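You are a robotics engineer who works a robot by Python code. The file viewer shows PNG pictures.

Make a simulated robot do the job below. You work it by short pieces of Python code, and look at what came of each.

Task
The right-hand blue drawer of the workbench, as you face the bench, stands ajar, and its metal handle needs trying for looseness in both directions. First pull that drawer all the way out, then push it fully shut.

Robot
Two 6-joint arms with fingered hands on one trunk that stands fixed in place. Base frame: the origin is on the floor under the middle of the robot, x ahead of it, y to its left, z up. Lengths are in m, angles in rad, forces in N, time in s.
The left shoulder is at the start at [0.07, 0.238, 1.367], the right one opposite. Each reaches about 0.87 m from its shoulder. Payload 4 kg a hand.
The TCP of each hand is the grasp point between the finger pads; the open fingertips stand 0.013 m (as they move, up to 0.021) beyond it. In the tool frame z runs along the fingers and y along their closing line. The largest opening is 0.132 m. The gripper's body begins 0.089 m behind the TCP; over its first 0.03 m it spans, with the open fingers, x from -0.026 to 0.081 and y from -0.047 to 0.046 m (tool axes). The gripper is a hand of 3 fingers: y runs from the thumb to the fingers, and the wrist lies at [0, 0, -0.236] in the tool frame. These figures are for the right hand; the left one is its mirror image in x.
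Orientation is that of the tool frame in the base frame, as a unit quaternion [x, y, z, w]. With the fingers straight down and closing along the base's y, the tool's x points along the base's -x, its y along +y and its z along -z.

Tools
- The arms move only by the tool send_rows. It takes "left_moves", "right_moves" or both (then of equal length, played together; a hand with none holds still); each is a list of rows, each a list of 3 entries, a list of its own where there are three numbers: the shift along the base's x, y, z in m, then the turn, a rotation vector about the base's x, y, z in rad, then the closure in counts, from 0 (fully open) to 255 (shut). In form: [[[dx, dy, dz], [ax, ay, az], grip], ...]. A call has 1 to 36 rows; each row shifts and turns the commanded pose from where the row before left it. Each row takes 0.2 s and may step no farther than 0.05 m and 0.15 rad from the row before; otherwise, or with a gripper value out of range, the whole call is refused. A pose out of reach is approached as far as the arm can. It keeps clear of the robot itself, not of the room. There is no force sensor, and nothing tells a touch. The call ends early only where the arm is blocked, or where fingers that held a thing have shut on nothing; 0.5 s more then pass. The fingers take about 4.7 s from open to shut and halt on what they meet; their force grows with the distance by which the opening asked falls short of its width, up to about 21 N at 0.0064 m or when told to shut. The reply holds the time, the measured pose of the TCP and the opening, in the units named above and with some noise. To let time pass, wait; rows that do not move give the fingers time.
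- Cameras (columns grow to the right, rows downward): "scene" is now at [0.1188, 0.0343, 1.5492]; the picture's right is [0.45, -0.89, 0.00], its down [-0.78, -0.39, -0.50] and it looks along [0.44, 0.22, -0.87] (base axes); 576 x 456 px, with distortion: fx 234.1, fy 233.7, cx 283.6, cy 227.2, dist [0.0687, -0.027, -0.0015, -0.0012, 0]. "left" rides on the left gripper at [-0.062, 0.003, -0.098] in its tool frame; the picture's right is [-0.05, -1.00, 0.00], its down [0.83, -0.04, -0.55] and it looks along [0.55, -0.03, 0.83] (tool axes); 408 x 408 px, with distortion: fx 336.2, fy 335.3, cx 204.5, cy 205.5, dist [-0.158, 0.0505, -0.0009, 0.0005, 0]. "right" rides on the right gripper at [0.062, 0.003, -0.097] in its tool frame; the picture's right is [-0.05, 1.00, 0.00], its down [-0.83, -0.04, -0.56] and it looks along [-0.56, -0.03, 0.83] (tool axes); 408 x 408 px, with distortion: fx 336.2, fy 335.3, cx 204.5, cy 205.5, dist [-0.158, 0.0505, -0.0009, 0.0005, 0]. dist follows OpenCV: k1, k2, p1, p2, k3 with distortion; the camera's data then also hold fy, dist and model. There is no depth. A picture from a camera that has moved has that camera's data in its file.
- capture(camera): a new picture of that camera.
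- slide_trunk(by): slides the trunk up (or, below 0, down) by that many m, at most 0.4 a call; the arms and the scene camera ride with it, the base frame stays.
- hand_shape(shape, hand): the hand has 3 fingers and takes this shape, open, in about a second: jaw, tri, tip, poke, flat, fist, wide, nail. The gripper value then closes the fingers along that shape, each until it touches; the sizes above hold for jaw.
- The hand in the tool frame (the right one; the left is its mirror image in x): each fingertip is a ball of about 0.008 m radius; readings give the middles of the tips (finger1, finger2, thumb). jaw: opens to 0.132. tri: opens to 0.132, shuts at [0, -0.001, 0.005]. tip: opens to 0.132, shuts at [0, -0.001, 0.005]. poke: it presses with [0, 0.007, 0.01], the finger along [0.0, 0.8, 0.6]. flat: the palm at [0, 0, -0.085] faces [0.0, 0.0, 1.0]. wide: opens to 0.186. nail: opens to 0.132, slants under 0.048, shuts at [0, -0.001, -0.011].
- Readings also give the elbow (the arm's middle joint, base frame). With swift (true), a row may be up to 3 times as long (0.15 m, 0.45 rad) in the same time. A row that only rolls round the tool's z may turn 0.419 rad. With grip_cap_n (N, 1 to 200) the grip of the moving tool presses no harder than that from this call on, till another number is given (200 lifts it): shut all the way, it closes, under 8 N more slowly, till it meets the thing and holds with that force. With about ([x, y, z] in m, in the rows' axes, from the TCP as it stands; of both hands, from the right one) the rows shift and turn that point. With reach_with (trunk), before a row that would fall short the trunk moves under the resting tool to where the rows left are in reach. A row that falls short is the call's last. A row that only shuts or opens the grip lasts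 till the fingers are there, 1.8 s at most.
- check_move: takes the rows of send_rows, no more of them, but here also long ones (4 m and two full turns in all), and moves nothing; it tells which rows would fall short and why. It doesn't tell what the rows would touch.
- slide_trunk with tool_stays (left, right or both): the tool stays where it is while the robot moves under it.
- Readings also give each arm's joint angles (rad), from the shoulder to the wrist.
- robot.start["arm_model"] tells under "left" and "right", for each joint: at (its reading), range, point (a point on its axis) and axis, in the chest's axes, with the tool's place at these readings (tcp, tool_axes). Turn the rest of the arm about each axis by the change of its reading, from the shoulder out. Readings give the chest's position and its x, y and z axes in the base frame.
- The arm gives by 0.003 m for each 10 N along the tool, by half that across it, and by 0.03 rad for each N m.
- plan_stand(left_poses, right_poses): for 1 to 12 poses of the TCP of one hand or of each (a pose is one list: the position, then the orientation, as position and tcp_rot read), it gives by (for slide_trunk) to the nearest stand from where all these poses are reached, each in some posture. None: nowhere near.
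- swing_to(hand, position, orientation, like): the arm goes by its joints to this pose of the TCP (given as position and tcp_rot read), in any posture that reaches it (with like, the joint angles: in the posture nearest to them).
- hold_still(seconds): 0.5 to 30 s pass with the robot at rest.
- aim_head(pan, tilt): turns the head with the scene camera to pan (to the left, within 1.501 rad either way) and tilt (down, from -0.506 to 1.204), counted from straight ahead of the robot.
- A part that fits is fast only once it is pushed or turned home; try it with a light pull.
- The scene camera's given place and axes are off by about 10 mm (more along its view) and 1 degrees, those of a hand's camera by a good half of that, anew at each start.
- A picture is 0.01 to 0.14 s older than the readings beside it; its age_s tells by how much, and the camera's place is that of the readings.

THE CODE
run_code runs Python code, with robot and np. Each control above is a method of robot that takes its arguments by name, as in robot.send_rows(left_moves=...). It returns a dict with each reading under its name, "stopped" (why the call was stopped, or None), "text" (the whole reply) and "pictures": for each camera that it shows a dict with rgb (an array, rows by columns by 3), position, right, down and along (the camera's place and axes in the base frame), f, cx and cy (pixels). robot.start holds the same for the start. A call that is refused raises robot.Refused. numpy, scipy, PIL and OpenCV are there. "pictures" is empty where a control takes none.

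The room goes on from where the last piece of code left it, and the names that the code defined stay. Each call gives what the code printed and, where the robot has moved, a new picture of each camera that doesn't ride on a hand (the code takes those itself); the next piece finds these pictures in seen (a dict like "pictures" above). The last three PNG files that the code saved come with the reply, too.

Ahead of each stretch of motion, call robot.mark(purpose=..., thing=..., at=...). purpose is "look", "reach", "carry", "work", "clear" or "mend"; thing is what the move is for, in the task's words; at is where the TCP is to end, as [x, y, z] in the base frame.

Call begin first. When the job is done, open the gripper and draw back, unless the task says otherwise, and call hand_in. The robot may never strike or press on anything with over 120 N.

Request:
begin()

```text
The code runs in /workdir/runs/start0.
time_s: 0.0
left_position: [0.3732, 0.3863, 0.9876]
left_tcp_rot: [0.0, 1.0, -0.001, -0.001]
left_gripper_width: 0.1318
left_shape: jaw
left_fingertips: [[-0.0123, 0.0731, 0.0056], [0.0115, 0.0736, 0.0045], [0.0004, -0.0751, 0.004]]
left_joint angles: [-0.112, 0.935, 0.0, 2.115, 0.958, -1.782, 2.011]
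left_elbow: [0.0798, 0.4947, 1.1772]
right_position: [0.4325, -0.237, 0.9018]
right_tcp_rot: [0.0, 1.0, -0.001, -0.002]
right_gripper_width: 0.1318
right_shape: jaw
right_fingertips: [[0.0119, 0.0745, 0.005], [-0.012, 0.074, 0.0046], [0.0002, -0.075, 0.0046]]
right_joint angles: [0.084, 0.0, 0.0, 1.866, 0.0, -1.95, -1.571]
right_elbow: [0.125, -0.2377, 1.0525]
trunk travel left (down, up): [-0.813, 0.127]
chest position: [0.0009, 0.0001, 1.3665]
chest axes: [[1.0, 0.0, -0.0017], [0.0, 1.0, -0.0008], [0.0017, 0.0008, 1.0]]
head pan, tilt: [0.463, 1.051]
at 0 s; pictures: scene
```

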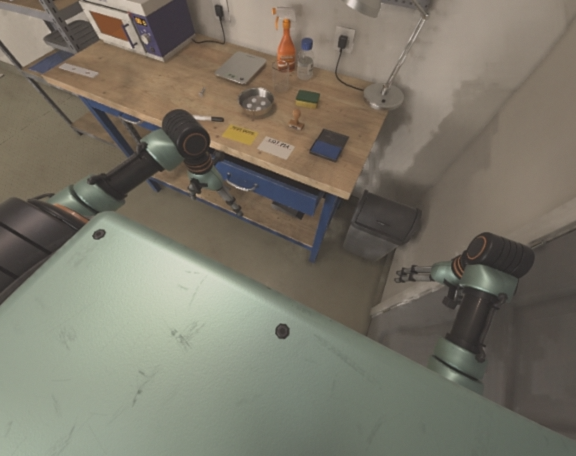

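```python
from PIL import Image
import cv2
print(robot.start.keys())
print(robot.start["arm_model"])
pics={}
for c in ["scene","left","right"]:
    r=robot.capture(camera=c)
    p=r["pictures"][c]; pics[c]=p
    print(c,{k:v for k,v in p.items() if k!="rgb"})
im=Image.fromarray(pics["scene"]["rgb"])
im.crop((130,90,370,280)).resize((1200,950),Image.LANCZOS).save("a.png")
Image.fromarray(pics["left"]["rgb"]).resize((816,816),Image.LANCZOS).save("b.png")
Image.fromarray(pics["right"]["rgb"]).resize((816,816),Image.LANCZOS).save("c.png")
```

```text
dict_keys(['stopped', 'text', 'time_s', 'left_position', 'left_tcp_rot', 'left_gripper_width', 'left_shape', 'left_fingertips', 'left_joint angles', 'left_elbow', 'right_position', 'right_tcp_rot', 'right_gripper_width', 'right_shape', 'right_fingertips', 'right_joint angles', 'right_elbow', 'trunk travel left (down, up)', 'chest position', 'chest axes', 'head pan, tilt', 'pictures', 'arm_model'])
{'left': {'at': [-0.11118, 0.9348, 0.0, 2.11464, 0.95749, -1.78216, 2.01062], 'range': [[-1.15192, 2.96706], [-0.40143, 2.56563], [0.0, 0.0], [0.03491, 2.51327], [-2.86234, 2.86234], [-2.00713, 2.00713], [-3.00197, 3.00197]], 'point': [[0.0677, 0.1667, 0.0007], [0.0677, 0.2365, 0.0007], [0.0614, 0.3139, -0.056], [0.0766, 0.4946, -0.1915], [0.1796, 0.4731, -0.187], [0.3693, 0.3838, -0.1416], [0.3694, 0.3839, -0.1966]], 'axis': [[0.0, -1.0, -0.0008], [0.994, 0.0001, -0.1092], [0.0, 0.0, 0.0], [-0.0878, -0.5933, -0.8002], [-0.8842, 0.4164, -0.2117], [-0.4258, -0.9048, -0.0017], [-0.0025, -0.0007, 1.0]], 'slides': [False, False, False, False, False, False, False], 'tcp': [0.3699, 0.384, -0.3779], 'tool_axes': [[-1.0, -0.0001, -0.0025], [-0.0001, 1.0, 0.0007], [0.0025, 0.0007, -1.0]]}, 'right': {'at': [0.08395, 0.0, 0.0, 1.86558, 0.0, -1.94883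, -1.5708], 'range': [[-1.15192, 2.96706], [-0.40143, 2.56563], [0.0, 0.0], [0.03491, 2.51327], [-2.86234, 2.86234], [-2.00713, 2.00713], [-3.00197, 3.00197]], 'point': [[0.0677, -0.169, 0.0004], [0.0677, -0.2388, 0.0004], [0.0759, -0.2387, -0.0955], [0.1249, -0.2386, -0.3165], [0.2297, -0.2386, -0.3068], [0.4289, -0.2386, -0.2271], [0.429, -0.2386, -0.2821]], 'axis': [[0.0, -1.0, -0.0008], [-0.9963, 0.0001, -0.0855], [0.0, 0.0, 0.0], [0.0, -1.0, -0.0008], [0.9285, -0.0003, 0.3713], [0.0, -1.0, -0.0007], [0.0024, 0.0007, -1.0]], 'slides': [False, False, False, False, False, False, False], 'tcp': [0.4295, -0.2385, -0.4635], 'tool_axes': [[-1.0, 0.0001, -0.0024], [0.0001, 1.0, 0.0007], [0.0024, 0.0007, -1.0]]}}
scene {'position': array([0.1188, 0.0343, 1.5492]), 'right': array([ 0.4467, -0.8947,  0.    ]), 'down': array([-0.7771, -0.388 , -0.4955]), 'along': array([ 0.4433,  0.2213, -0.8686]), 'f': 234.1, 'cx': 283.6, 'cy': 227.2, 'fy': 233.7, 'dist': array([ 0.0687, -0.027 , -0.0015, -0.0012,  0.    ]), 'model': 'radial', 'age_s': 0.106}
left {'position': array([0.4365, 0.3894, 1.0829]), 'right': array([ 0.0527, -0.9986,  0.0012]), 'down': array([-0.8304, -0.0432,  0.5555]), 'along': array([-0.5547, -0.0303, -0.8315]), 'f': 336.2, 'cx': 204.5, 'cy': 205.5, 'fy': 335.3, 'dist': array([-0.158 ,  0.0505, -0.0009,  0.0005,  0.    ]), 'model': 'radial', 'age_s': 0.09}
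right {'position': array([ 0.3703, -0.2343,  0.9996]), 'right': array([ 0.0528,  0.9986, -0.0025]), 'down': array([ 0.8311, -0.0427,  0.5545]), 'along': array([ 0.5536, -0.0313, -0.8322]), 'f': 336.2, 'cx': 204.5, 'cy': 205.5, 'fy': 335.3, 'dist': array([-0.158 ,  0.0505, -0.0009,  0.0005,  0.    ]), 'model': 'radial', 'age_s': 0.102}
at 0 s; pictures: a.png, b.png, c.png
```

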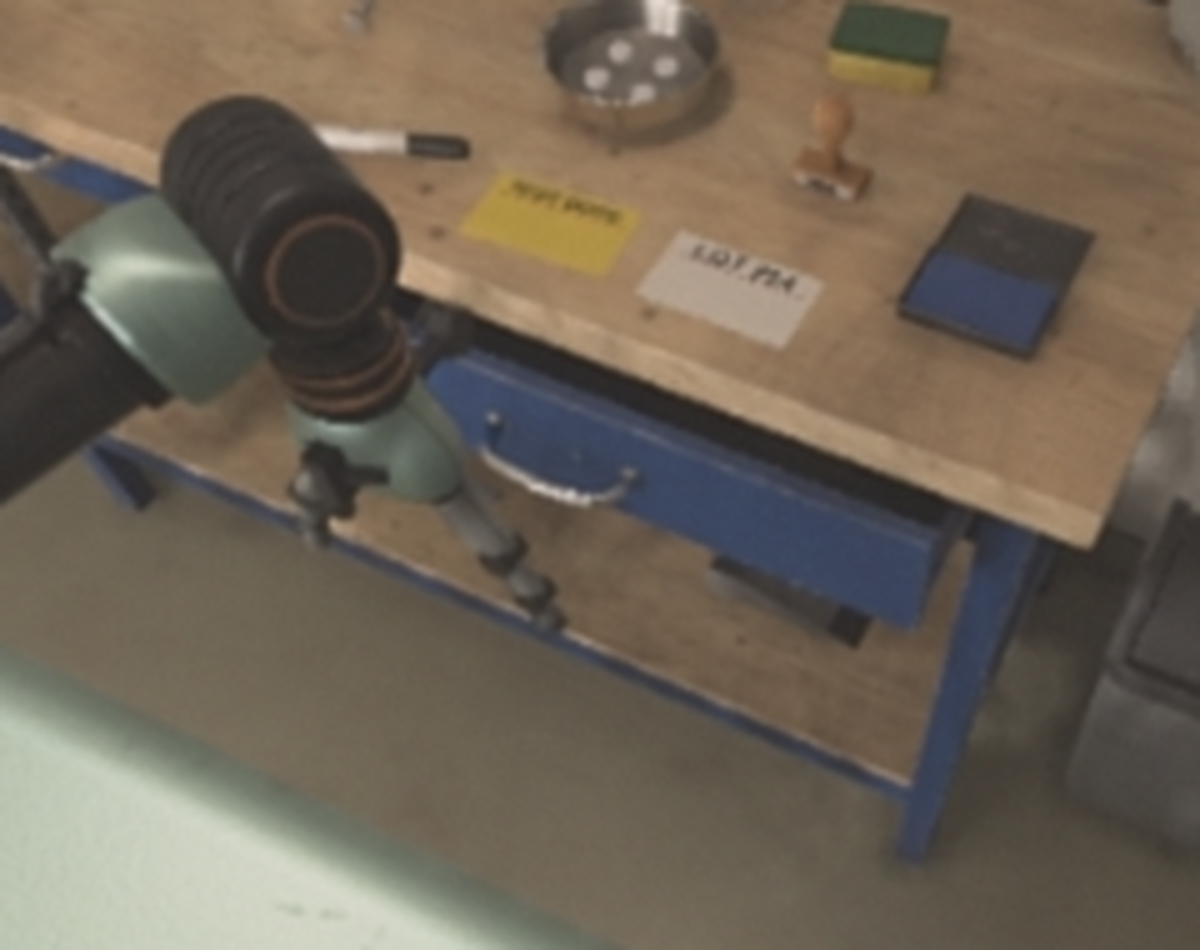

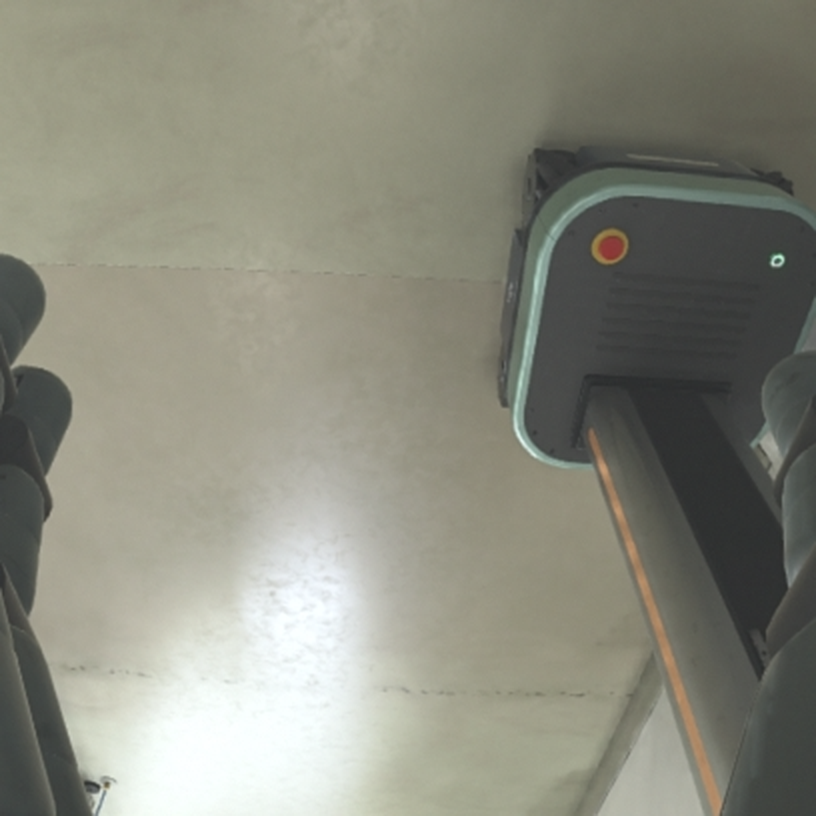

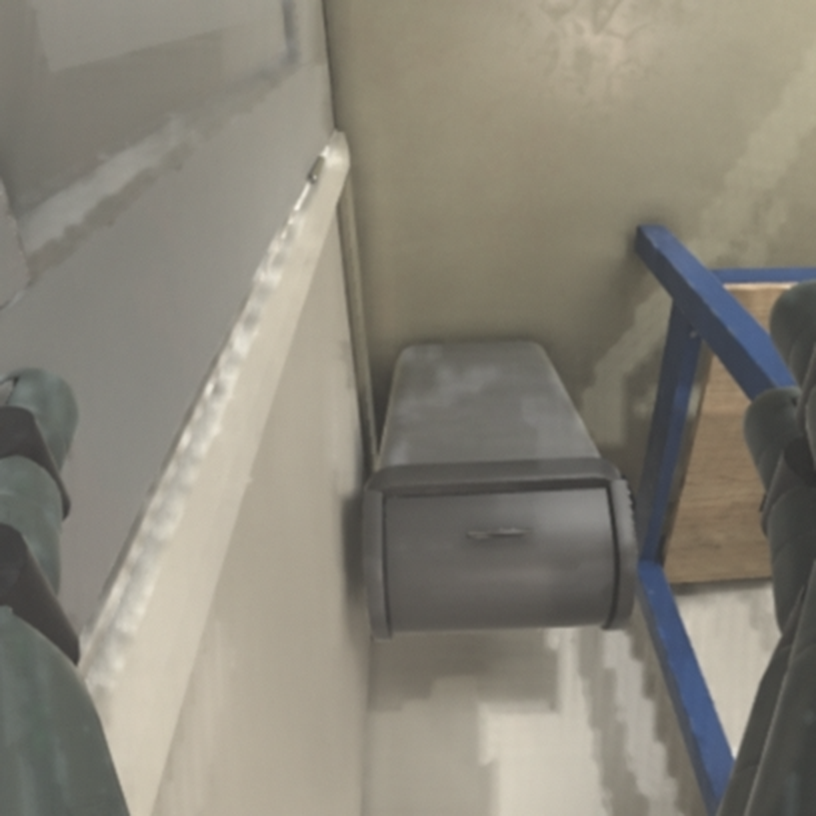

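```python
def ray(p,u,v):
    K=np.array([[p['f'],0,p['cx']],[0,p['fy'],p['cy']],[0,0,1.]])
    xy=cv2.undistortPointsIter(np.array([[[u,v]]],float),K,np.array(p['dist'],float),None,None,(3,100,1e-9))[0,0]
    d=xy[0]*np.array(p['right'])+xy[1]*np.array(p['down'])+np.array(p['along'])
    return np.array(p['position']),d/np.linalg.norm(d)
def atz(p,u,v,z,ax=2):
    o,d=ray(p,u,v); return o+d*(z-o[ax])/d[ax]
def proj(p,P):
    P=np.atleast_2d(P)-p['position']
    c=np.stack([P@p['right'],P@p['down'],P@p['along']],1)
    K=np.array([[p['f'],0,p['cx']],[0,p['fy'],p['cy']],[0,0,1.]])
    return cv2.projectPoints(c,np.zeros(3),np.zeros(3),K,np.array(p['dist'],float))[0][:,0]
def tri(rays):
    A=np.zeros((3,3));b=np.zeros(3)
    for o,d in rays:
        M=np.eye(3)-np.outer(d,d);A+=M;b+=M@o
    X=np.linalg.solve(A,b)
    return X,[np.linalg.norm(np.cross(X-o,d)) for o,d in rays]
np.set_printoptions(precision=4,suppress=True)
S=pics['scene'];Rr=pics['right']
def c(u,v): return (130+(u+.5)/5-.5,90+(v+.5)/5-.5)
print('foot',atz(S,*c(912,860),0),atz(Rr,324,113,0))
print('foot L',atz(S,*c(140,508),0))
for z in [0.7,0.75,0.8,0.85,0.9]:
    print(z,'corner',atz(S,*c(1100,520),z),'edge',atz(S,*c(420,255),z),atz(S,*c(0,95),z),'far left',atz(S,42,76,z))
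for z in [0.6,0.65,0.7,0.75,0.8,0.85]:
    print(z,'drawer top',atz(S,*c(935,540),z),atz(S,*c(450,355),z),'handle',atz(S,*c(493,420),z),atz(S,*c(630,475),z),atz(S,*c(545,490),z))
im.resize((1728,1368),Image.LANCZOS).save("a.png")
```

```text
foot [0.7494 0.1262 0.    ] [0.7098 0.1157 0.    ]
foot L [0.7525 1.5007 0.    ]
0.7 corner [0.8419 0.0619 0.7   ] edge [0.8535 0.8069 0.7   ] [0.8509 1.361  0.7   ] far left [0.8456 2.0534 0.7   ]
0.75 corner [0.7993 0.0602 0.75  ] edge [0.8102 0.7615 0.75  ] [0.8078 1.2829 0.75  ] far left [0.8028 1.9345 0.75  ]
0.8 corner [0.7568 0.0586 0.8   ] edge [0.767 0.716 0.8  ] [0.7647 1.2048 0.8   ] far left [0.76   1.8157 0.8   ]
0.85 corner [0.7142 0.057  0.85  ] edge [0.7237 0.6705 0.85  ] [0.7216 1.1266 0.85  ] far left [0.7172 1.6968 0.85  ]
0.9 corner [0.6716 0.0554 0.9   ] edge [0.6805 0.625  0.9   ] [0.6785 1.0485 0.9   ] far left [0.6744 1.5779 0.9   ]
0.6 drawer top [0.8304 0.2044 0.6   ] [0.8237 0.7793 0.6   ] handle [0.7656 0.6864 0.6   ] [0.7663 0.5198 0.6   ] [0.7098 0.5876 0.6   ]
0.65 drawer top [0.7929 0.1955 0.65  ] [0.7866 0.7401 0.65  ] handle [0.7316 0.6521 0.65  ] [0.7322 0.4942 0.65  ] [0.6786 0.5585 0.65  ]
0.7 drawer top [0.7554 0.1865 0.7   ] [0.7494 0.7008 0.7   ] handle [0.6975 0.6177 0.7   ] [0.6981 0.4686 0.7   ] [0.6475 0.5293 0.7   ]
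0.75 drawer top [0.718  0.1775 0.75  ] [0.7123 0.6616 0.75  ] handle [0.6634 0.5834 0.75  ] [0.6639 0.4431 0.75  ] [0.6164 0.5002 0.75  ]
0.8 drawer top [0.6805 0.1686 0.8   ] [0.6752 0.6223 0.8   ] handle [0.6293 0.549  0.8   ] [0.6298 0.4175 0.8   ] [0.5853 0.471  0.8   ]
0.85 drawer top [0.643  0.1596 0.85  ] [0.638  0.5831 0.85  ] handle [0.5953 0.5147 0.85  ] [0.5957 0.3919 0.85  ] [0.5541 0.4419 0.85  ]
at 0 s; pictures: a.png
```

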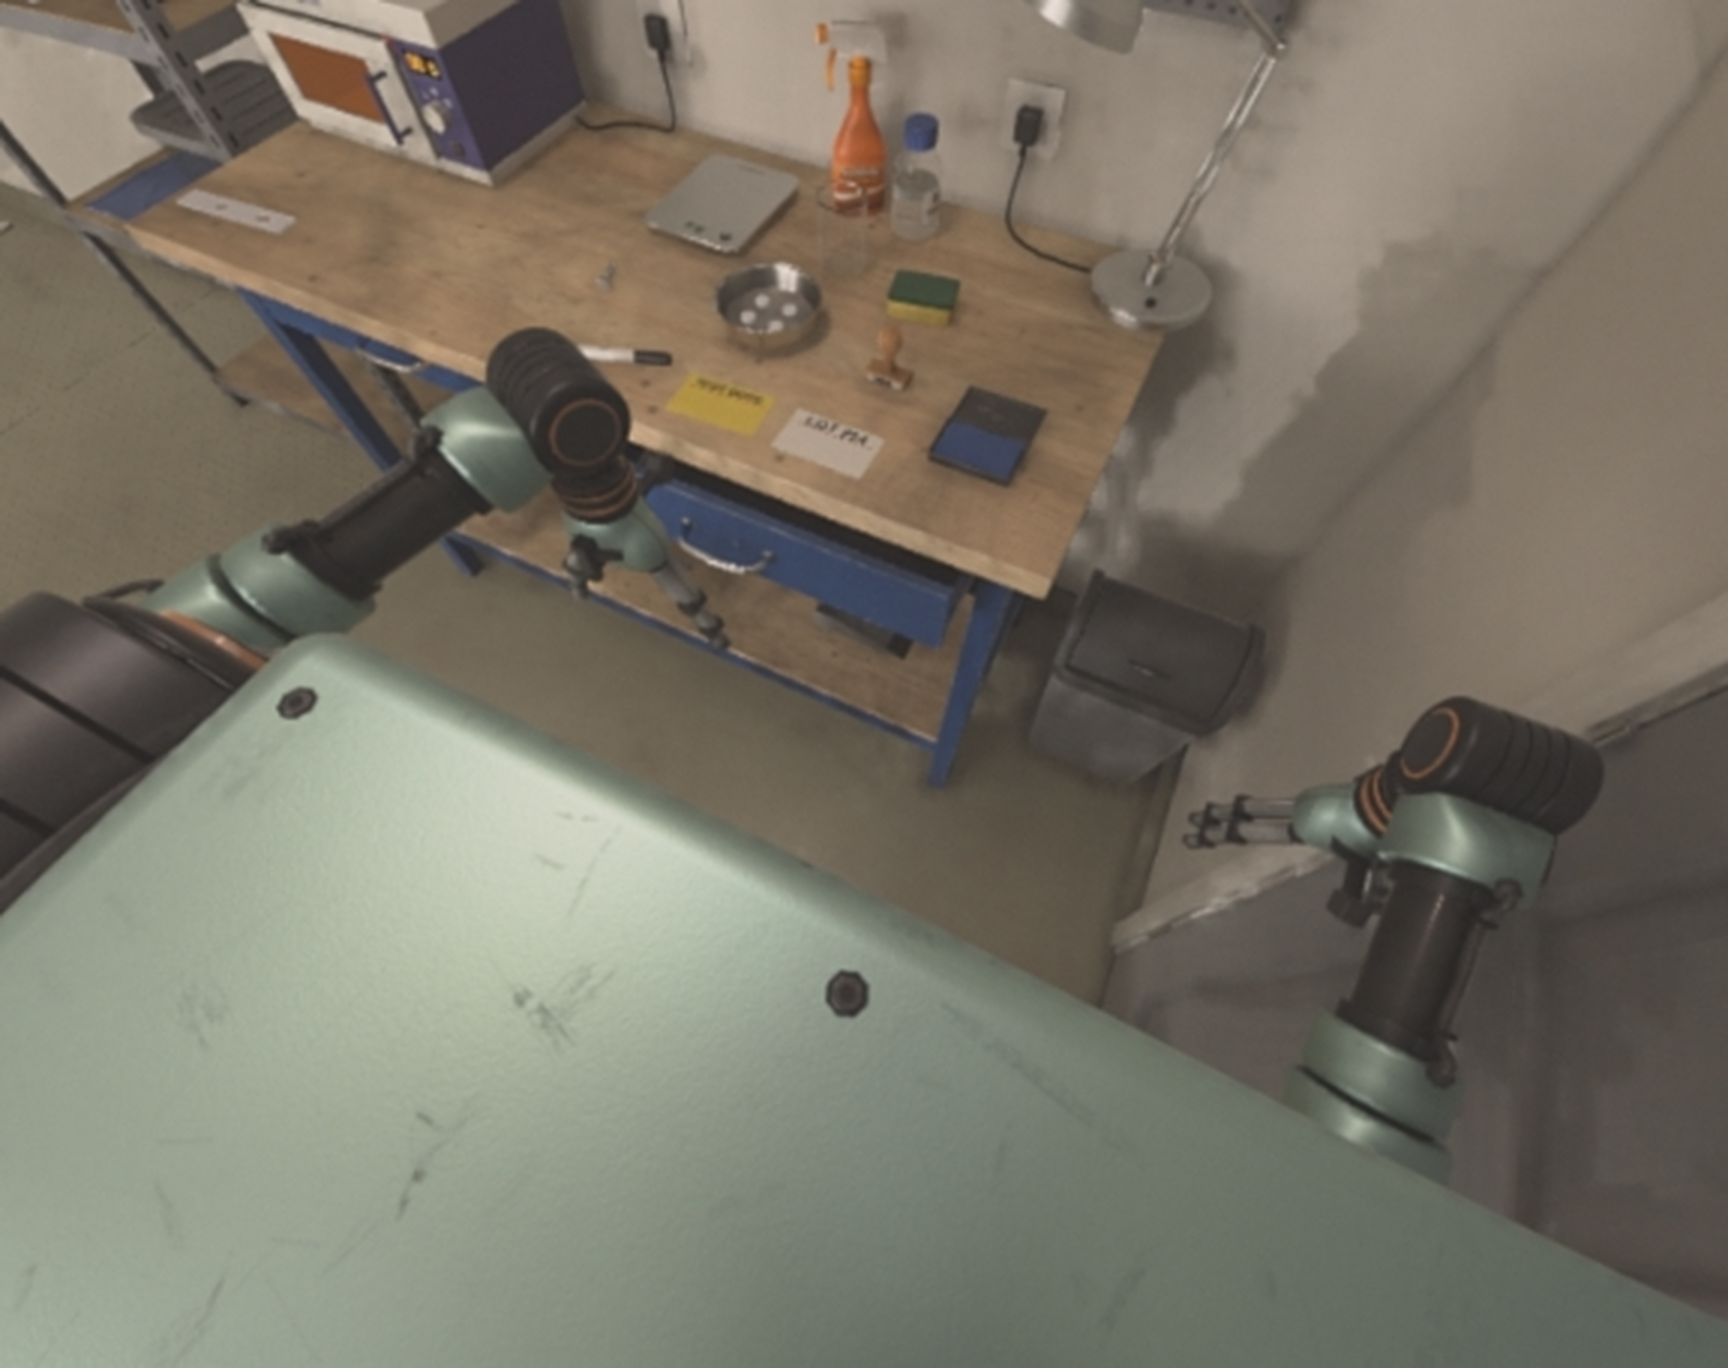

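```python
from scipy.spatial.transform import Rotation as Rot
from scipy.optimize import least_squares
print('wall',atz(Rr,168,66,0),atz(Rr,163,2,0),atz(Rr,186,220,0),atz(S,371,315,0))
AM=robot.start['arm_model']['left']
def fk(q,full=False):
    R=np.eye(3);t=np.zeros(3);pts=[]
    for i in range(7):
        p=np.array(AM['point'][i]);a=np.array(AM['axis'][i])
        pts.append(R@p+t)
        if np.linalg.norm(a)<.5: continue
        Ri=Rot.from_rotvec(a/np.linalg.norm(a)*(q[i]-AM['at'][i])).as_matrix()
        t=R@(p-Ri@p)+t;R=R@Ri
    P=R@np.array(AM['tcp'])+t; T=R@np.array(AM['tool_axes']).T
    return (P,T,pts) if full else (P,T)
idx=[0,1,3,4,5,6]
lo=np.array([AM['range'][i][0] for i in idx]);hi=np.array([AM['range'][i][1] for i in idx])
def ik(P,T,q0,cz):
    def f(x):
        q=np.zeros(7);q[idx]=x;p,t=fk(q)
        return np.r_[p+[0,0,cz]-P,0.3*Rot.from_matrix(t@T.T).as_rotvec()]
    s=least_squares(f,np.clip(np.array(q0)[idx],lo+1e-4,hi-1e-4),bounds=(lo,hi))
    q=np.zeros(7);q[idx]=s.x
    return q,np.linalg.norm(s.fun)
def ori(tilt,sgn,yaw=0):
    z=np.array([np.cos(tilt),0,-np.sin(tilt)]);y=sgn*np.array([np.sin(tilt),0,np.cos(tilt)])
    return Rot.from_rotvec([0,0,yaw]).as_matrix()@np.stack([np.cross(y,z),y,z],1)
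q0=np.array(robot.start['left_joint angles']);P0=np.array(robot.start['left_position']);T0=Rot.from_quat(robot.start['left_tcp_rot']).as_matrix()
for dz in [-0.15,-0.25]:
  for tilt in [0.0,0.35]:
    for sgn in [1,-1]:
        T=ori(tilt,sgn);cz=1.3665+dz
        rv=Rot.from_matrix(T@T0.T).as_rotvec();q=q0.copy();A=P0+[0,0,dz];B=np.array([.5,.49,.79]);em=0
        for s in np.linspace(0,1,15):
            q,e=ik(A+(B-A)*s,Rot.from_rotvec(rv*s).as_matrix()@T0,q,cz);em=max(em,e)
        print('dz',dz,'tilt',tilt,'sgn',sgn,'turn',round(np.linalg.norm(rv),2),'err',round(em,4))
        for x in [.7,.6,.5,.4,.3,.22]:
            q,e=ik(np.array([x,.49,.77]),T,q,cz);print('   ',x,q.round(2),round(e,4),(fk(q,1)[2][3]+[0,0,cz]).round(2))
```

```text
wall [ 0.5498 -0.3509  0.    ] [ 0.3801 -0.3477  0.    ] [ 1.096  -0.3433  0.    ] [ 0.5896 -0.3367  0.    ]
dz -0.15 tilt 0.0 sgn 1 turn 2.1 err 0.0333
    0.7 [ 0.23  0.36  0.    1.02 -2.68 -0.21  3.  ] 0.0799 [0.17 0.35 0.93]
    0.6 [-0.1   0.49  0.    1.32 -2.52 -0.25  3.  ] 0.0588 [0.07 0.39 0.93]
    0.5 [-0.41  0.62  0.    1.49 -2.38 -0.42  3.  ] 0.0419 [-0.01  0.42  0.97]
    0.4 [-0.71  0.72  0.    1.59 -2.29 -0.65  3.  ] 0.032 [-0.07  0.45  1.01]
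    0.3 [-0.97  0.77  0.    1.63 -2.27 -0.89  3.  ] 0.0313 [-0.11  0.46  1.06]
    0.22 [-1.15  0.75  0.    1.63 -2.3  -1.05  3.  ] 0.0383 [-0.13  0.46  1.09]
dz -0.15 tilt 0.0 sgn -1 turn 2.09 err 0.0862
    0.7 [ 0.63  0.4   0.    0.19  2.82 -0.81  0.55] 0.0086 [0.26 0.36 1.  ]
    0.6 [ 0.55  0.45  0.    0.03  2.86 -1.11  0.53] 0.036 [0.25 0.38 0.99]
    0.5 [ 0.39  0.52  0.    0.03  2.86 -1.34  0.58] 0.073 [0.2  0.39 0.97]
    0.4 [ 0.22  0.57  0.    0.03  2.86 -1.53  0.61] 0.1028 [0.16 0.41 0.96]
    0.3 [ 0.05  0.62  0.    0.03  2.86 -1.71  0.61] 0.1271 [0.11 0.42 0.96]
    0.22 [-0.1   0.63  0.    0.03  2.86 -1.83  0.58] 0.1433 [0.07 0.43 0.96]
dz -0.15 tilt 0.35 sgn 1 turn 1.91 err 0.0
    0.7 [ 0.38  0.47  0.    0.84 -1.39  0.32  1.74] 0.0 [0.2  0.38 0.96]
    0.6 [-0.04  0.62  0.    1.3  -1.46  0.18  2.06] 0.0 [0.09 0.42 0.96]
    0.5 [-0.44  0.81  0.    1.58 -2.19 -0.08  3.  ] 0.0023 [0.   0.47 1.  ]
    0.4 [-0.84  1.    0.    1.73 -1.85 -0.42  2.82] 0.0 [-0.04  0.51  1.08]
    0.3 [-1.15  1.06  0.    1.76 -1.9  -0.73  2.89] 0.0057 [-0.06  0.52  1.13]
    0.22 [-1.15  0.84  0.    1.65 -2.2  -0.8   3.  ] 0.0377 [-0.12  0.47  1.1 ]
dz -0.15 tilt 0.35 sgn -1 turn 1.91 err 0.0192
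    0.7 [ 0.38  0.47  0.    0.84  1.75 -0.32  1.74] 0.0 [0.2  0.38 0.96]
    0.6 [-0.04  0.62  0.    1.3   1.68 -0.18  2.06] 0.0 [0.09 0.42 0.96]
    0.5 [-0.39  0.8   0.    1.55  2.86 -0.03  1.08] 0.0165 [0.01 0.47 1.  ]
    0.4 [-0.84  1.    0.    1.73  1.29  0.42  2.82] 0.0 [-0.04  0.51  1.08]
    0.3 [-1.15  1.06  0.    1.76  1.24  0.73  2.89] 0.0057 [-0.06  0.52  1.13]
    0.22 [-1.15  0.84  0.    1.65  0.94  0.8   3.  ] 0.0377 [-0.12  0.47  1.1 ]
dz -0.25 tilt 0.0 sgn 1 turn 2.1 err 0.0
    0.7 [ 0.28  0.52  0.    1.02 -0.44  0.33  0.92] 0.0 [0.17 0.4  0.86]
    0.6 [-0.13  0.69  0.    1.42  0.31  0.26  0.38] 0.0 [0.07 0.44 0.87]
    0.5 [-0.54  0.91  0.    1.66  1.05  0.49 -0.16] 0.0 [-0.01  0.49  0.93]
    0.4 [-1.    1.17  0.    1.81  1.32  0.92 -0.27] 0.0 [-0.02  0.53  1.02]
    0.3 [-1.15  1.03  0.    1.76  1.11  1.11 -0.18] 0.0244 [-0.07  0.51  1.02]
    0.22 [-1.15  0.84  0.    1.59  0.84  1.24 -0.01] 0.051 [-0.11  0.48  1.  ]
dz -0.25 tilt 0.0 sgn -1 turn 2.09 err 0.1053
    0.7 [ 0.28  0.52  0.    1.02  2.7  -0.33  0.92] 0.0 [0.17 0.4  0.86]
    0.6 [-0.05  0.7   0.    1.38  2.86 -0.21  0.97] 0.035 [0.09 0.44 0.87]
    0.5 [-0.25  0.84  0.    1.55  2.86 -0.12  1.1 ] 0.1023 [0.04 0.47 0.9 ]
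    0.4 [-1.    1.16  0.    1.81  1.32  0.92  2.87] 0.0 [-0.02  0.53  1.02]
    0.3 [-1.15  1.03  0.    1.76  1.11  1.11  2.96] 0.0243 [-0.07  0.51  1.02]
    0.22 [-1.15  0.82  0.    1.66  0.89  1.19  3.  ] 0.0561 [-0.12  0.47  1.  ]
dz -0.25 tilt 0.35 sgn 1 turn 1.91 err 0.0187
    0.7 [-1.15  2.44  0.    1.58 -0.58 -0.73  3.  ] 0.0664 [0.3  0.44 1.19]
    0.6 [-1.15  2.19  0.    1.7  -0.86 -0.85  3.  ] 0.0204 [0.25 0.5  1.17]
    0.5 [-0.9   1.57  0.    1.88 -1.11 -0.62  2.6 ] 0.0001 [0.09 0.56 1.09]
    0.4 [-1.15  1.49  0.    1.93 -1.32 -0.91  2.66] 0.0429 [0.06 0.56 1.08]
    0.3 [-1.15  1.11  0.    1.86 -1.76 -0.85  2.76] 0.0818 [-0.05  0.52  1.03]
    0.22 [-1.15  0.89  0.    1.68 -2.16 -0.94  3.  ] 0.1127 [-0.1   0.49  1.01]
dz -0.25 tilt 0.35 sgn -1 turn 1.91 err 0.0523
    0.7 [-1.15  2.44  0.    1.58  2.56  0.73  3.  ] 0.0664 [0.3  0.44 1.19]
    0.6 [-1.15  2.19  0.    1.7   2.29  0.85  3.  ] 0.0204 [0.25 0.5  1.17]
    0.5 [-0.9   1.57  0.    1.88  2.03  0.63  2.6 ] 0.0001 [0.09 0.56 1.09]
    0.4 [-1.15  1.49  0.    1.93  1.82  0.91  2.66] 0.043 [0.06 0.56 1.08]
    0.3 [-1.15  1.11  0.    1.86  1.39  0.85  2.75] 0.0818 [-0.05  0.52  1.03]
    0.22 [-1.15  0.89  0.    1.68  0.98  0.94  3.  ] 0.1127 [-0.1   0.49  1.01]
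at 0 s; pictures: none, as the robot has not moved
```

```python
res=[]
for dz in [0,-0.04,-0.08,-0.12,-0.16,-0.2]:
  for tilt in [0.15,0.3,0.45,0.6,0.75]:
   for yaw in [0,0.2,-0.2]:
        T=ori(tilt,1,yaw);cz=1.3665+dz
        q=np.array([0.38,0.47,0,0.84,1.75,-0.4,1.74-np.pi])
        for name,q in [('A',np.array([0.38,0.47,0,0.84,1.2,-0.6,-1.2])),('B',np.array([0.38,0.47,0,0.84,-1.6,0.6,1.9]))]:
            qs=[];es=[]
            for x in np.arange(.70,.24,-.05):
                q,e=ik(np.array([x,.49,.77]),T,q,cz);qs.append(q);es.append(e)
            qs=np.array(qs);es=np.array(es)
            if es[:-1].max()<1e-3: print(dz,tilt,yaw,name,'e',es.max().round(3),'minq6',np.abs(qs[:,5]).min().round(2),'maxstep',np.abs(np.diff(qs,axis=0)).max().round(2),qs[0].round(2),qs[-1].round(2))
```

```text
-0.08 0.45 0.2 A e 0.0 minq6 0.11 maxstep 1.21 [ 0.51  0.35  0.    0.54  2.03 -0.13 -1.74] [-1.05  0.74  0.    1.69 -1.92 -0.56  2.77]
-0.08 0.6 0 A e 0.001 minq6 0.06 maxstep 0.82 [ 0.62  0.42  0.    0.42  1.47 -0.4  -1.31] [-1.15  0.98  0.    1.72  1.21  0.48 -0.26]
-0.08 0.6 0 B e 0.001 minq6 0.06 maxstep 0.81 [ 0.62  0.42  0.    0.42 -1.67  0.4   1.83] [-1.15  0.98  0.    1.72 -1.93 -0.48  2.88]
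-0.08 0.6 0.2 A e 0.0 minq6 0.26 maxstep 0.52 [ 0.52  0.37  0.    0.64  0.74 -0.26 -0.45] [-1.13  0.89  0.    1.81 -1.51 -0.51  2.5 ]
-0.08 0.75 0 A e 0.015 minq6 0.17 maxstep 1.22 [ 0.68  0.42  0.    0.43  1.02 -0.49 -0.9 ] [-1.15  1.06  0.    1.77 -1.59 -0.36  2.62]
-0.08 0.75 0.2 A e 0.009 minq6 0.37 maxstep 0.51 [ 0.58  0.38  0.    0.62  0.53 -0.45 -0.27] [-1.15  1.01  0.    1.88 -1.1  -0.47  2.22]
-0.12 0.15 0.2 A e 0.0 minq6 0.27 maxstep 0.41 [ 0.5   0.34  0.    0.46 -0.03  0.44  0.33] [-1.    0.64  0.    1.58  0.91  0.85 -0.15]
-0.12 0.15 0.2 B e 0.0 minq6 0.27 maxstep 0.41 [ 0.5   0.34  0.    0.46 -0.03  0.44  0.33] [-1.    0.64  0.    1.58  0.91  0.85 -0.15]
-0.12 0.3 0 B e 0.0 minq6 0.19 maxstep 0.56 [ 0.49  0.43  0.    0.54 -0.83  0.41  1.1 ] [-1.12  0.86  0.    1.62  0.9   0.78 -0.05]
-0.12 0.3 0.2 A e 0.0 minq6 0.03 maxstep 1.05 [ 0.4   0.37  0.    0.73  2.68 -0.12 -2.34] [-1.11  0.76  0.    1.72  1.16  0.74 -0.32]
-0.12 0.3 0.2 B e 0.0 minq6 0.03 maxstep 2.17 [ 0.4   0.37  0.    0.73 -0.46  0.12  0.8 ] [-1.11  0.76  0.    1.72  1.16  0.74 -0.32]
-0.12 0.45 0 A e 0.015 minq6 0.05 maxstep 0.56 [ 0.45  0.45  0.    0.71  1.59 -0.35 -1.3 ] [-1.15  0.94  0.    1.69  1.06  0.66 -0.16]
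-0.12 0.45 0 B e 0.015 minq6 0.05 maxstep 0.58 [ 0.45  0.45  0.    0.71 -1.55  0.35  1.84] [-1.15  0.94  0.    1.69 -2.08 -0.66  2.99]
-0.12 0.45 0.2 A e 0.011 minq6 0.19 maxstep 0.52 [ 0.39  0.39  0.    0.85  0.7  -0.19 -0.34] [-1.15  0.86  0.    1.81 -1.72 -0.66  2.65]
-0.12 0.45 -0.2 B e 0.013 minq6 0.28 maxstep 0.59 [ 0.69  0.49  0.    0.28 -1.25  0.65  1.33] [-1.15  1.02  0.    1.58  0.75  0.73  0.12]
-0.16 0.15 0 B e 0.001 minq6 0.29 maxstep 0.37 [ 0.41  0.45  0.    0.67 -0.57  0.44  0.91] [-1.15  0.88  0.    1.64  0.91  0.96 -0.06]
-0.16 0.15 0.2 A e 0.0 minq6 0.15 maxstep 0.47 [0.34 0.38 0.   0.83 0.04 0.2  0.33] [-1.14  0.78  0.    1.75  1.12  0.91 -0.29]
-0.16 0.15 0.2 B e 0.0 minq6 0.15 maxstep 0.47 [0.34 0.38 0.   0.83 0.04 0.2  0.33] [-1.14  0.78  0.    1.75  1.12  0.91 -0.29]
-0.16 0.3 0.2 A e 0.021 minq6 0.08 maxstep 0.75 [ 0.32  0.41  0.    0.98  0.78 -0.08 -0.39] [-1.15  0.82  0.    1.8  -1.87 -0.81  2.75]
at 0 s; pictures: none, as the robot has not moved
```

```python
def avg(cam,n=6):
    ps=[robot.capture(camera=cam)['pictures'][cam] for _ in range(n)]
    p=dict(ps[-1]);p['rgb']=np.mean([x['rgb'].astype(float) for x in ps],0).round().astype(np.uint8);return p
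def crop(p,box,k,name):
    Image.fromarray(p['rgb']).crop(box).resize(((box[2]-box[0])*k,(box[3]-box[1])*k),Image.BICUBIC).save(name)
S0=avg('scene')
robot.mark(purpose="reach",thing="metal handle of the right-hand blue drawer",at=[0.373,0.386,0.848])
r=robot.slide_trunk(by=-0.14);print(r['text'])
S1=avg('scene')
crop(S0,(200,140,360,240),8,'a.png');crop(S1,(200,115,360,215),8,'b.png')
print(S1['position'])
```

```text
time_s: 2.3
left_position: [0.3727, 0.3864, 0.8469]
left_tcp_rot: [0.0, 1.0, -0.001, -0.001]
left_gripper_width: 0.1318
left_shape: jaw
left_fingertips: [[-0.0123, 0.0731, 0.0056], [0.0115, 0.0736, 0.0045], [0.0004, -0.0751, 0.004]]
left_joint angles: [-0.108, 0.937, 0.0, 2.114, 0.962, -1.784, 2.011]
left_elbow: [0.0753, 0.4941, 1.039]
right_position: [0.4319, -0.237, 0.7622]
right_tcp_rot: [0.0, 1.0, -0.001, -0.002]
right_gripper_width: 0.1318
right_shape: jaw
right_fingertips: [[0.0119, 0.0745, 0.005], [-0.012, 0.074, 0.0046], [0.0002, -0.075, 0.0046]]
right_joint angles: [0.086, 0.0, 0.0, 1.868, -0.002, -1.951, -1.571]
right_elbow: [0.1254, -0.2385, 0.9107]
trunk travel left (down, up): [-0.673, 0.267]
chest position: [0.0017, 0.0018, 1.2264]
chest axes: [[1.0, 0.0, -0.0016], [0.0, 1.0, -0.0008], [0.0016, 0.0008, 1.0]]
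head pan, tilt: [0.463, 1.051]
[0.1183 0.0341 1.4093]
at 2 s; pictures: scene, a.png, b.png
```

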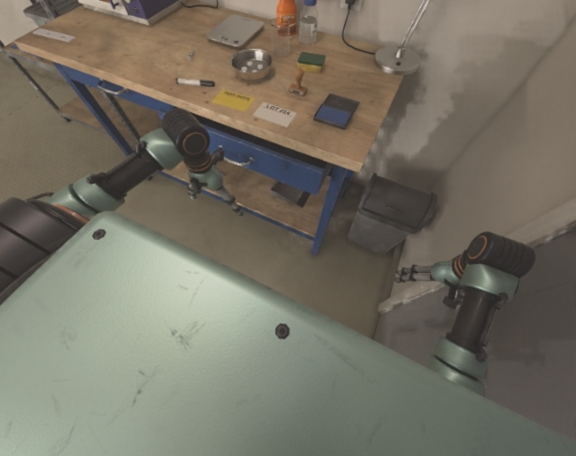

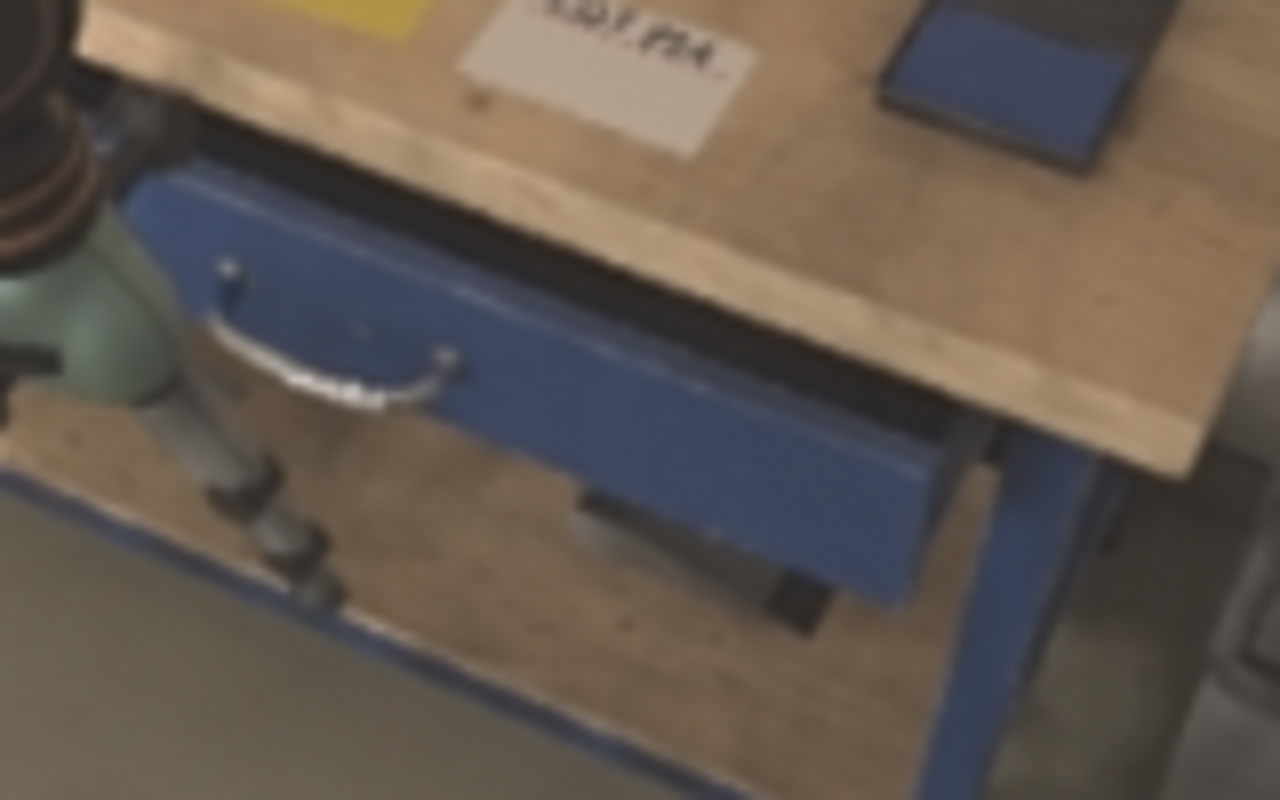

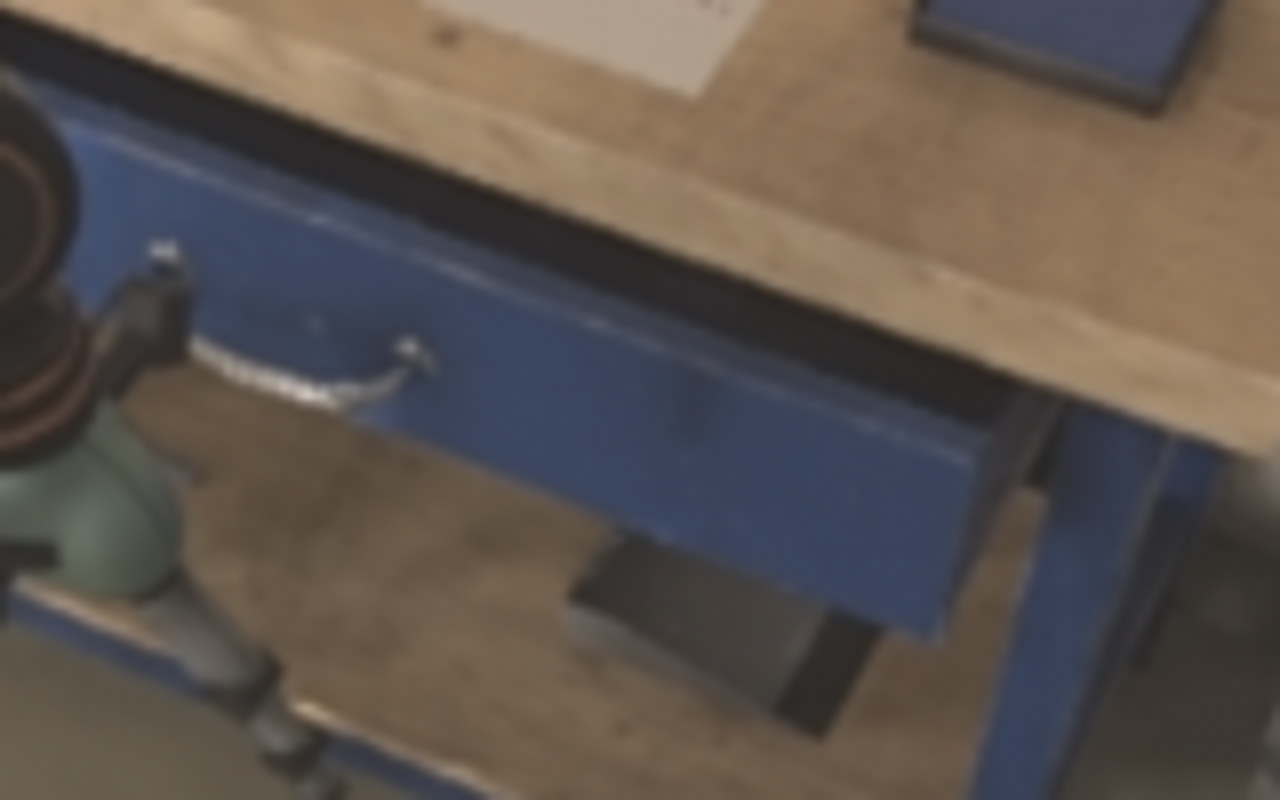

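```python
def cc(u,v,x0,y0,k): return (x0+(u+.5)/k-.5,y0+(v+.5)/k-.5)
for n,a,b in [('postL',(230,268),(165,252)),('postR',(446,358),(408,350)),('top corner',(928,474),(972,462)),('bot corner',(903,608),(938,643)),('knot',(478,100),(447,36)),('card',(690,157),(695,97)),('pad',(1085,176),(1157,114)),('mark',(360,330),(316,322))]:
    print(n,tri([ray(S0,*cc(*a,200,140,8)),ray(S1,*cc(*b,200,115,8))]))
for z in [.76,.78,.8]:
    print(z,[atz(S0,*cc(*a,200,140,8),z) for a in [(230,275),(215,325),(260,355),(300,375),(365,398),(446,365)]])
crop(S1,(40,40,380,260),4,'a.png')
```

```text
postL (array([0.6284, 0.5466, 0.8053]), [np.float64(4.728845654291249e-05), np.float64(4.728845654305958e-05)])
postR (array([0.6264, 0.4173, 0.8053]), [np.float64(0.0008993930904630305), np.float64(0.0008993930904629016)])
top corner (array([0.6399, 0.1614, 0.8451]), [np.float64(0.0003333780141001427), np.float64(0.0003333780141001566)])
bot corner (array([0.6447, 0.1616, 0.7227]), [np.float64(0.00044533719256521087), np.float64(0.00044533719256515764)])
knot (array([0.7076, 0.4329, 0.9005]), [np.float64(9.689486043018107e-05), np.float64(9.68948604302899e-05)])
card (array([0.7199, 0.3244, 0.9008]), [np.float64(0.00045511288339471423), np.float64(0.0004551128833945523)])
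pad (array([0.7848, 0.1513, 0.9066]), [np.float64(0.0005837058893090838), np.float64(0.0005837058893091131)])
mark (array([0.6303, 0.4705, 0.7951]), [np.float64(0.00040704657661924497), np.float64(0.00040704657661912)])
0.76 [array([0.6552, 0.575 , 0.76  ]), array([0.6213, 0.5627, 0.76  ]), array([0.6146, 0.5299, 0.76  ]), array([0.6126, 0.5035, 0.76  ]), array([0.6149, 0.4646, 0.76  ]), array([0.6538, 0.4374, 0.76  ])]
0.78 [array([0.6416, 0.5613, 0.78  ]), array([0.6086, 0.5493, 0.78  ]), array([0.602 , 0.5173, 0.78  ]), array([0.6001, 0.4916, 0.78  ]), array([0.6023, 0.4537, 0.78  ]), array([0.6402, 0.4272, 0.78  ])]
0.8 [array([0.628 , 0.5476, 0.8   ]), array([0.5958, 0.5359, 0.8   ]), array([0.5895, 0.5047, 0.8   ]), array([0.5876, 0.4797, 0.8   ]), array([0.5897, 0.4428, 0.8   ]), array([0.6266, 0.417 , 0.8   ])]
at 2 s; pictures: a.png
```

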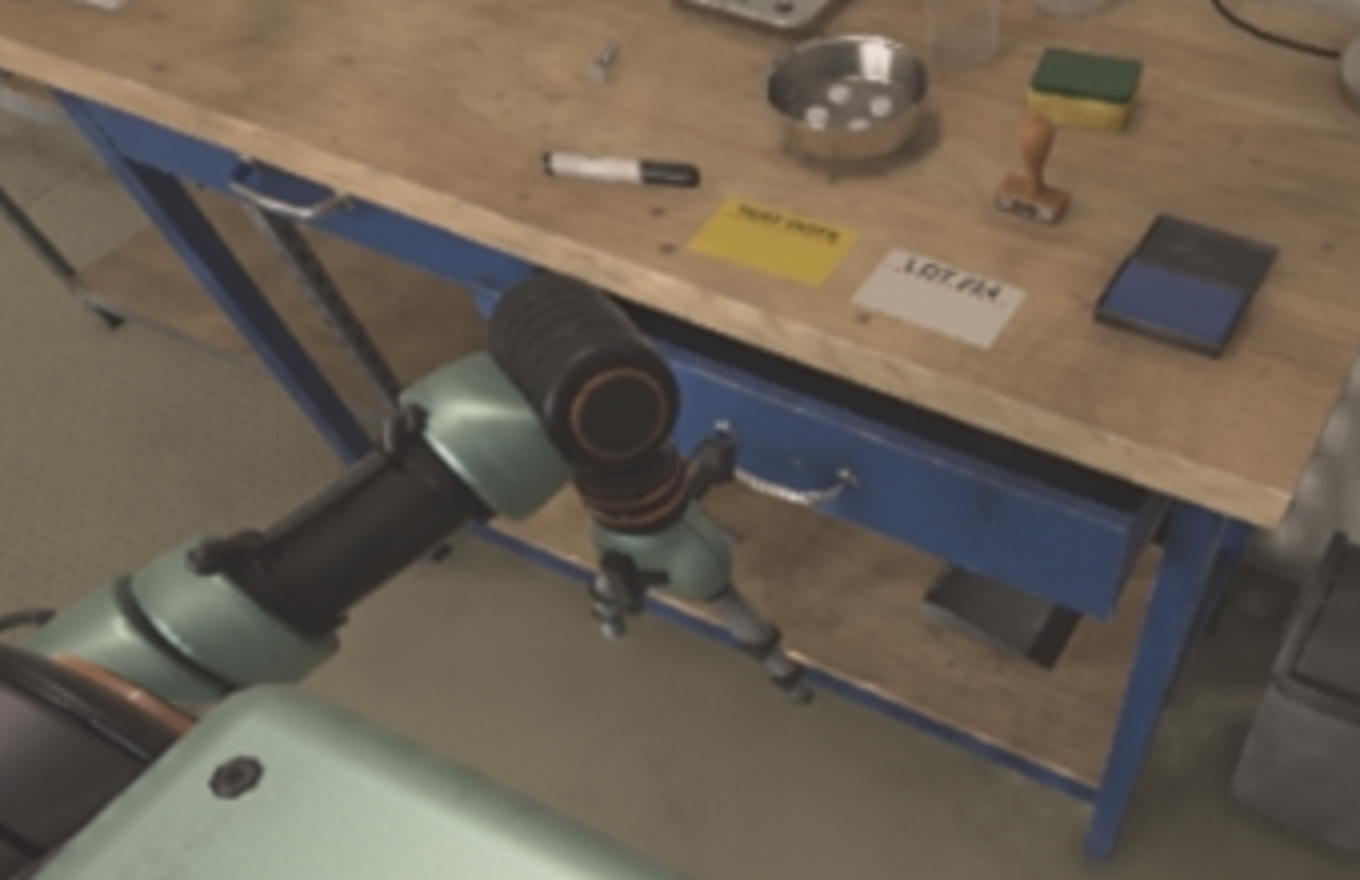

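```python
cz=1.2264
print('left drawer handle',[atz(S1,*cc(*a,40,40,4),.8) for a in [(243,165),(350,203),(270,203)]])
for tilt in [0,0.08,0.15]:
    T=ori(tilt,1);q=np.array([0.41,0.45,0,0.67,-0.57,0.44,0.91])
    print(tilt)
    for x in np.arange(.68,.19,-.06):
        q,e=ik(np.array([x,.485,.79]),T,q,cz);print('   ',round(x,2),q.round(2),round(e,4))
P0=np.array(r['left_position']);T0=Rot.from_quat(r['left_tcp_rot']).as_matrix()
T=ori(0.08,1);B=np.array([.50,.485,.797]);rv=Rot.from_matrix(T@T0.T).as_rotvec();q=np.array(r['left_joint angles'])
for s in np.linspace(0,1,17):
    q,e=ik(P0+(B-P0)*s,Rot.from_rotvec(rv*s).as_matrix()@T0,q,cz);print(round(s,2),q.round(2),round(e,4))
n=16
rows=[[list((B-P0)/n),list(rv/n),100] for i in range(n)]
print(robot.check_move(left_moves=rows)['text'])
```

```text
left drawer handle [array([0.73  , 1.2311, 0.8   ]), array([0.7316, 1.0823, 0.8   ]), array([0.6924, 1.1538, 0.8   ])]
0
    0.68 [ 0.41  0.42  0.    0.56 -0.27  0.65  0.61] 0.0
    0.62 [ 0.1   0.49  0.    0.94 -0.1   0.54  0.57] 0.0
    0.56 [-0.13  0.55  0.    1.16  0.13  0.52  0.44] 0.0
    0.5 [-0.33  0.62  0.    1.32  0.36  0.56  0.28] 0.0
    0.44 [-0.53  0.68  0.    1.42  0.55  0.65  0.15] 0.0
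    0.38 [-0.71  0.72  0.    1.49  0.66  0.77  0.08] 0.0
    0.32 [-0.87  0.74  0.    1.52  0.71  0.91  0.05] 0.0
    0.26 [-1.    0.73  0.    1.51  0.71  1.04  0.05] 0.0
    0.2 [-1.09  0.7   0.    1.46  0.67  1.18  0.08] 0.0
0.08
    0.68 [ 0.33  0.45  0.    0.73 -0.38  0.49  0.75] 0.0
    0.62 [ 0.06  0.51  0.    1.05 -0.18  0.4   0.68] 0.0
    0.56 [-0.16  0.59  0.    1.25  0.12  0.39  0.48] 0.0
    0.5 [-0.38  0.66  0.    1.4   0.43  0.44  0.25] 0.0
    0.44 [-0.58  0.73  0.    1.5   0.66  0.55  0.09] 0.0
    0.38 [-0.77  0.78  0.    1.57  0.78  0.69  0.  ] 0.0
    0.32 [-0.93  0.81  0.    1.6   0.83  0.83 -0.02] 0.0
    0.26 [-1.07  0.8   0.    1.59  0.81  0.98 -0.02] 0.0
    0.2 [-1.15  0.75  0.    1.53  0.74  1.11  0.03] 0.0033
0.15
    0.68 [ 0.3   0.46  0.    0.84 -0.55  0.38  0.94] 0.0
    0.62 [ 0.04  0.54  0.    1.13 -0.34  0.3   0.86] 0.0
    0.56 [-0.19  0.62  0.    1.32  0.08  0.28  0.55] 0.0
    0.5 [-0.41  0.71  0.    1.47  0.51  0.34  0.2 ] 0.0
    0.44 [-0.62  0.79  0.    1.57  0.78  0.47  0.  ] 0.0
    0.38 [-0.82  0.85  0.    1.63  0.91  0.63 -0.08] 0.0
    0.32 [-0.99  0.88  0.    1.66  0.95  0.79 -0.1 ] 0.0
    0.26 [-1.14  0.87  0.    1.66  0.92  0.93 -0.08] 0.0
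    0.2 [-1.15  0.76  0.    1.53  0.74  1.06  0.03] 0.0155
0.0 [-0.1   0.92  0.    2.1   0.95 -1.79  1.99] 0.0
0.06 [-0.13  0.91  0.    2.13  0.84 -1.75  1.92] 0.0
0.12 [-0.17  0.9   0.    2.17  0.72 -1.69  1.85] 0.0
0.19 [-0.22  0.89  0.    2.2   0.61 -1.62  1.79] 0.0
0.25 [-0.28  0.89  0.    2.22  0.5  -1.54  1.73] 0.0
0.31 [-0.34  0.88  0.    2.23  0.38 -1.44  1.67] 0.0
0.38 [-0.4   0.88  0.    2.23  0.27 -1.32  1.63] 0.0
0.44 [-0.45  0.87  0.    2.21  0.15 -1.2   1.6 ] 0.0
0.5 [-0.5   0.86  0.    2.18  0.03 -1.06  1.57] 0.0
0.56 [-0.54  0.85  0.    2.14 -0.1  -0.92  1.57] 0.0
0.62 [-0.57  0.83  0.    2.08 -0.24 -0.78  1.58] 0.0
0.69 [-0.58  0.81  0.    2.01 -0.4  -0.63  1.62] 0.0
0.75 [-0.58  0.78  0.    1.92 -0.62 -0.49  1.73] 0.0
0.81 [-0.56  0.76  0.    1.82 -0.96 -0.36  1.96] 0.0
0.88 [-0.52  0.73  0.    1.71 -1.52 -0.29  2.41] 0.0
0.94 [-0.46  0.71  0.    1.58 -2.19 -0.31  2.99] 0.0
1.0 [-0.45  0.7   0.    1.56 -2.31 -0.35  3.  ] 0.0235
left hand would fall short: row 16 (row 16: joint 6 at its end (1 is at the shoulder); short by 0.01 m and 0.105 rad; another posture of the arm reaches the last pose; with reach_with the robot looks for a place from which the rows are in reach)
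left fingertips at the last pose, as now bent (base frame): [[0.511, 0.472, 0.872], [0.511, 0.496, 0.872], [0.498, 0.484, 0.723]]
at 2 s; pictures: scene
```

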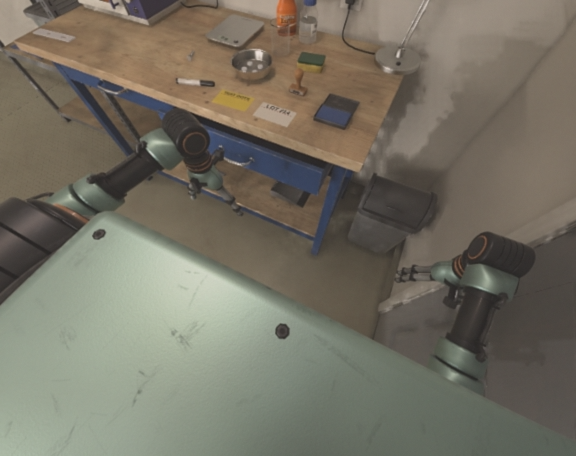

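```python
T=ori(0.06,1);B=np.array([.48,.485,.797])
qB,e=ik(B,T,[-0.38,0.66,0,1.4,0.43,0.44,0.25],cz);print(qB,e)
qA=np.array(r['left_joint angles'])
for s in np.linspace(0,1,13):
    p,t=fk(qA+(qB-qA)*s);p=p+[0,0,cz]
    print(round(s,2),p,'f',p+t@[0,.08,.01],'th',p+t@[0,-.08,.01],'cam',p+t@[-.08,0,-.09])
```

```text
[-0.4506  0.6938  0.      1.451   0.5449  0.4868  0.1649] 2.3811446143986185e-10
0.0 [0.3703 0.3842 0.8497] f [0.3703 0.4642 0.8396] th [0.3703 0.3042 0.8397] cam [0.4501 0.3842 0.9398]
0.08 [0.4014 0.3814 0.8299] f [0.4109 0.4603 0.8165] th [0.3944 0.3013 0.8234] cam [0.4688 0.3787 0.9297]
0.17 [0.4308 0.3828 0.8137] f [0.4499 0.4601 0.8009] th [0.4167 0.3037 0.8073] cam [0.4833 0.3762 0.9218]
0.25 [0.4574 0.3883 0.8008] f [0.4854 0.4634 0.7923] th [0.437  0.3109 0.791 ] cam [0.493  0.376  0.9152]
0.33 [0.4804 0.3971 0.7911] f [0.5159 0.4695 0.7901] th [0.455  0.3223 0.7748] cam [0.4977 0.3777 0.9087]
0.42 [0.4991 0.4085 0.7842] f [0.5399 0.4774 0.7936] th [0.4704 0.3375 0.7591] cam [0.4974 0.3805 0.9013]
0.5 [0.5128 0.4217 0.78  ] f [0.5567 0.4857 0.8016] th [0.483  0.3558 0.7444] cam [0.4922 0.3838 0.8925]
0.58 [0.5211 0.4355 0.7783] f [0.5654 0.4933 0.813 ] th [0.4927 0.3764 0.7314] cam [0.4827 0.3873 0.8817]
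0.67 [0.524  0.4492 0.7788] f [0.5661 0.4987 0.8264] th [0.499  0.3987 0.721 ] cam [0.4694 0.3908 0.8689]
0.75 [0.5212 0.4616 0.7812] f [0.5589 0.501  0.8405] th [0.5018 0.4218 0.7138] cam [0.453  0.3942 0.854 ]
0.83 [0.5128 0.4721 0.7852] f [0.5441 0.4997 0.8542] th [0.5006 0.4445 0.7104] cam [0.434  0.3976 0.8376]
0.92 [0.499  0.4801 0.7906] f [0.5225 0.4943 0.8664] th [0.4952 0.4659 0.7113] cam [0.4129 0.4012 0.8201]
1.0 [0.48  0.485 0.797] f [0.4948 0.485  0.8763] th [0.4852 0.485  0.7165] cam [0.3902 0.405  0.8024]
at 2 s; pictures: none, as the robot has not moved
```

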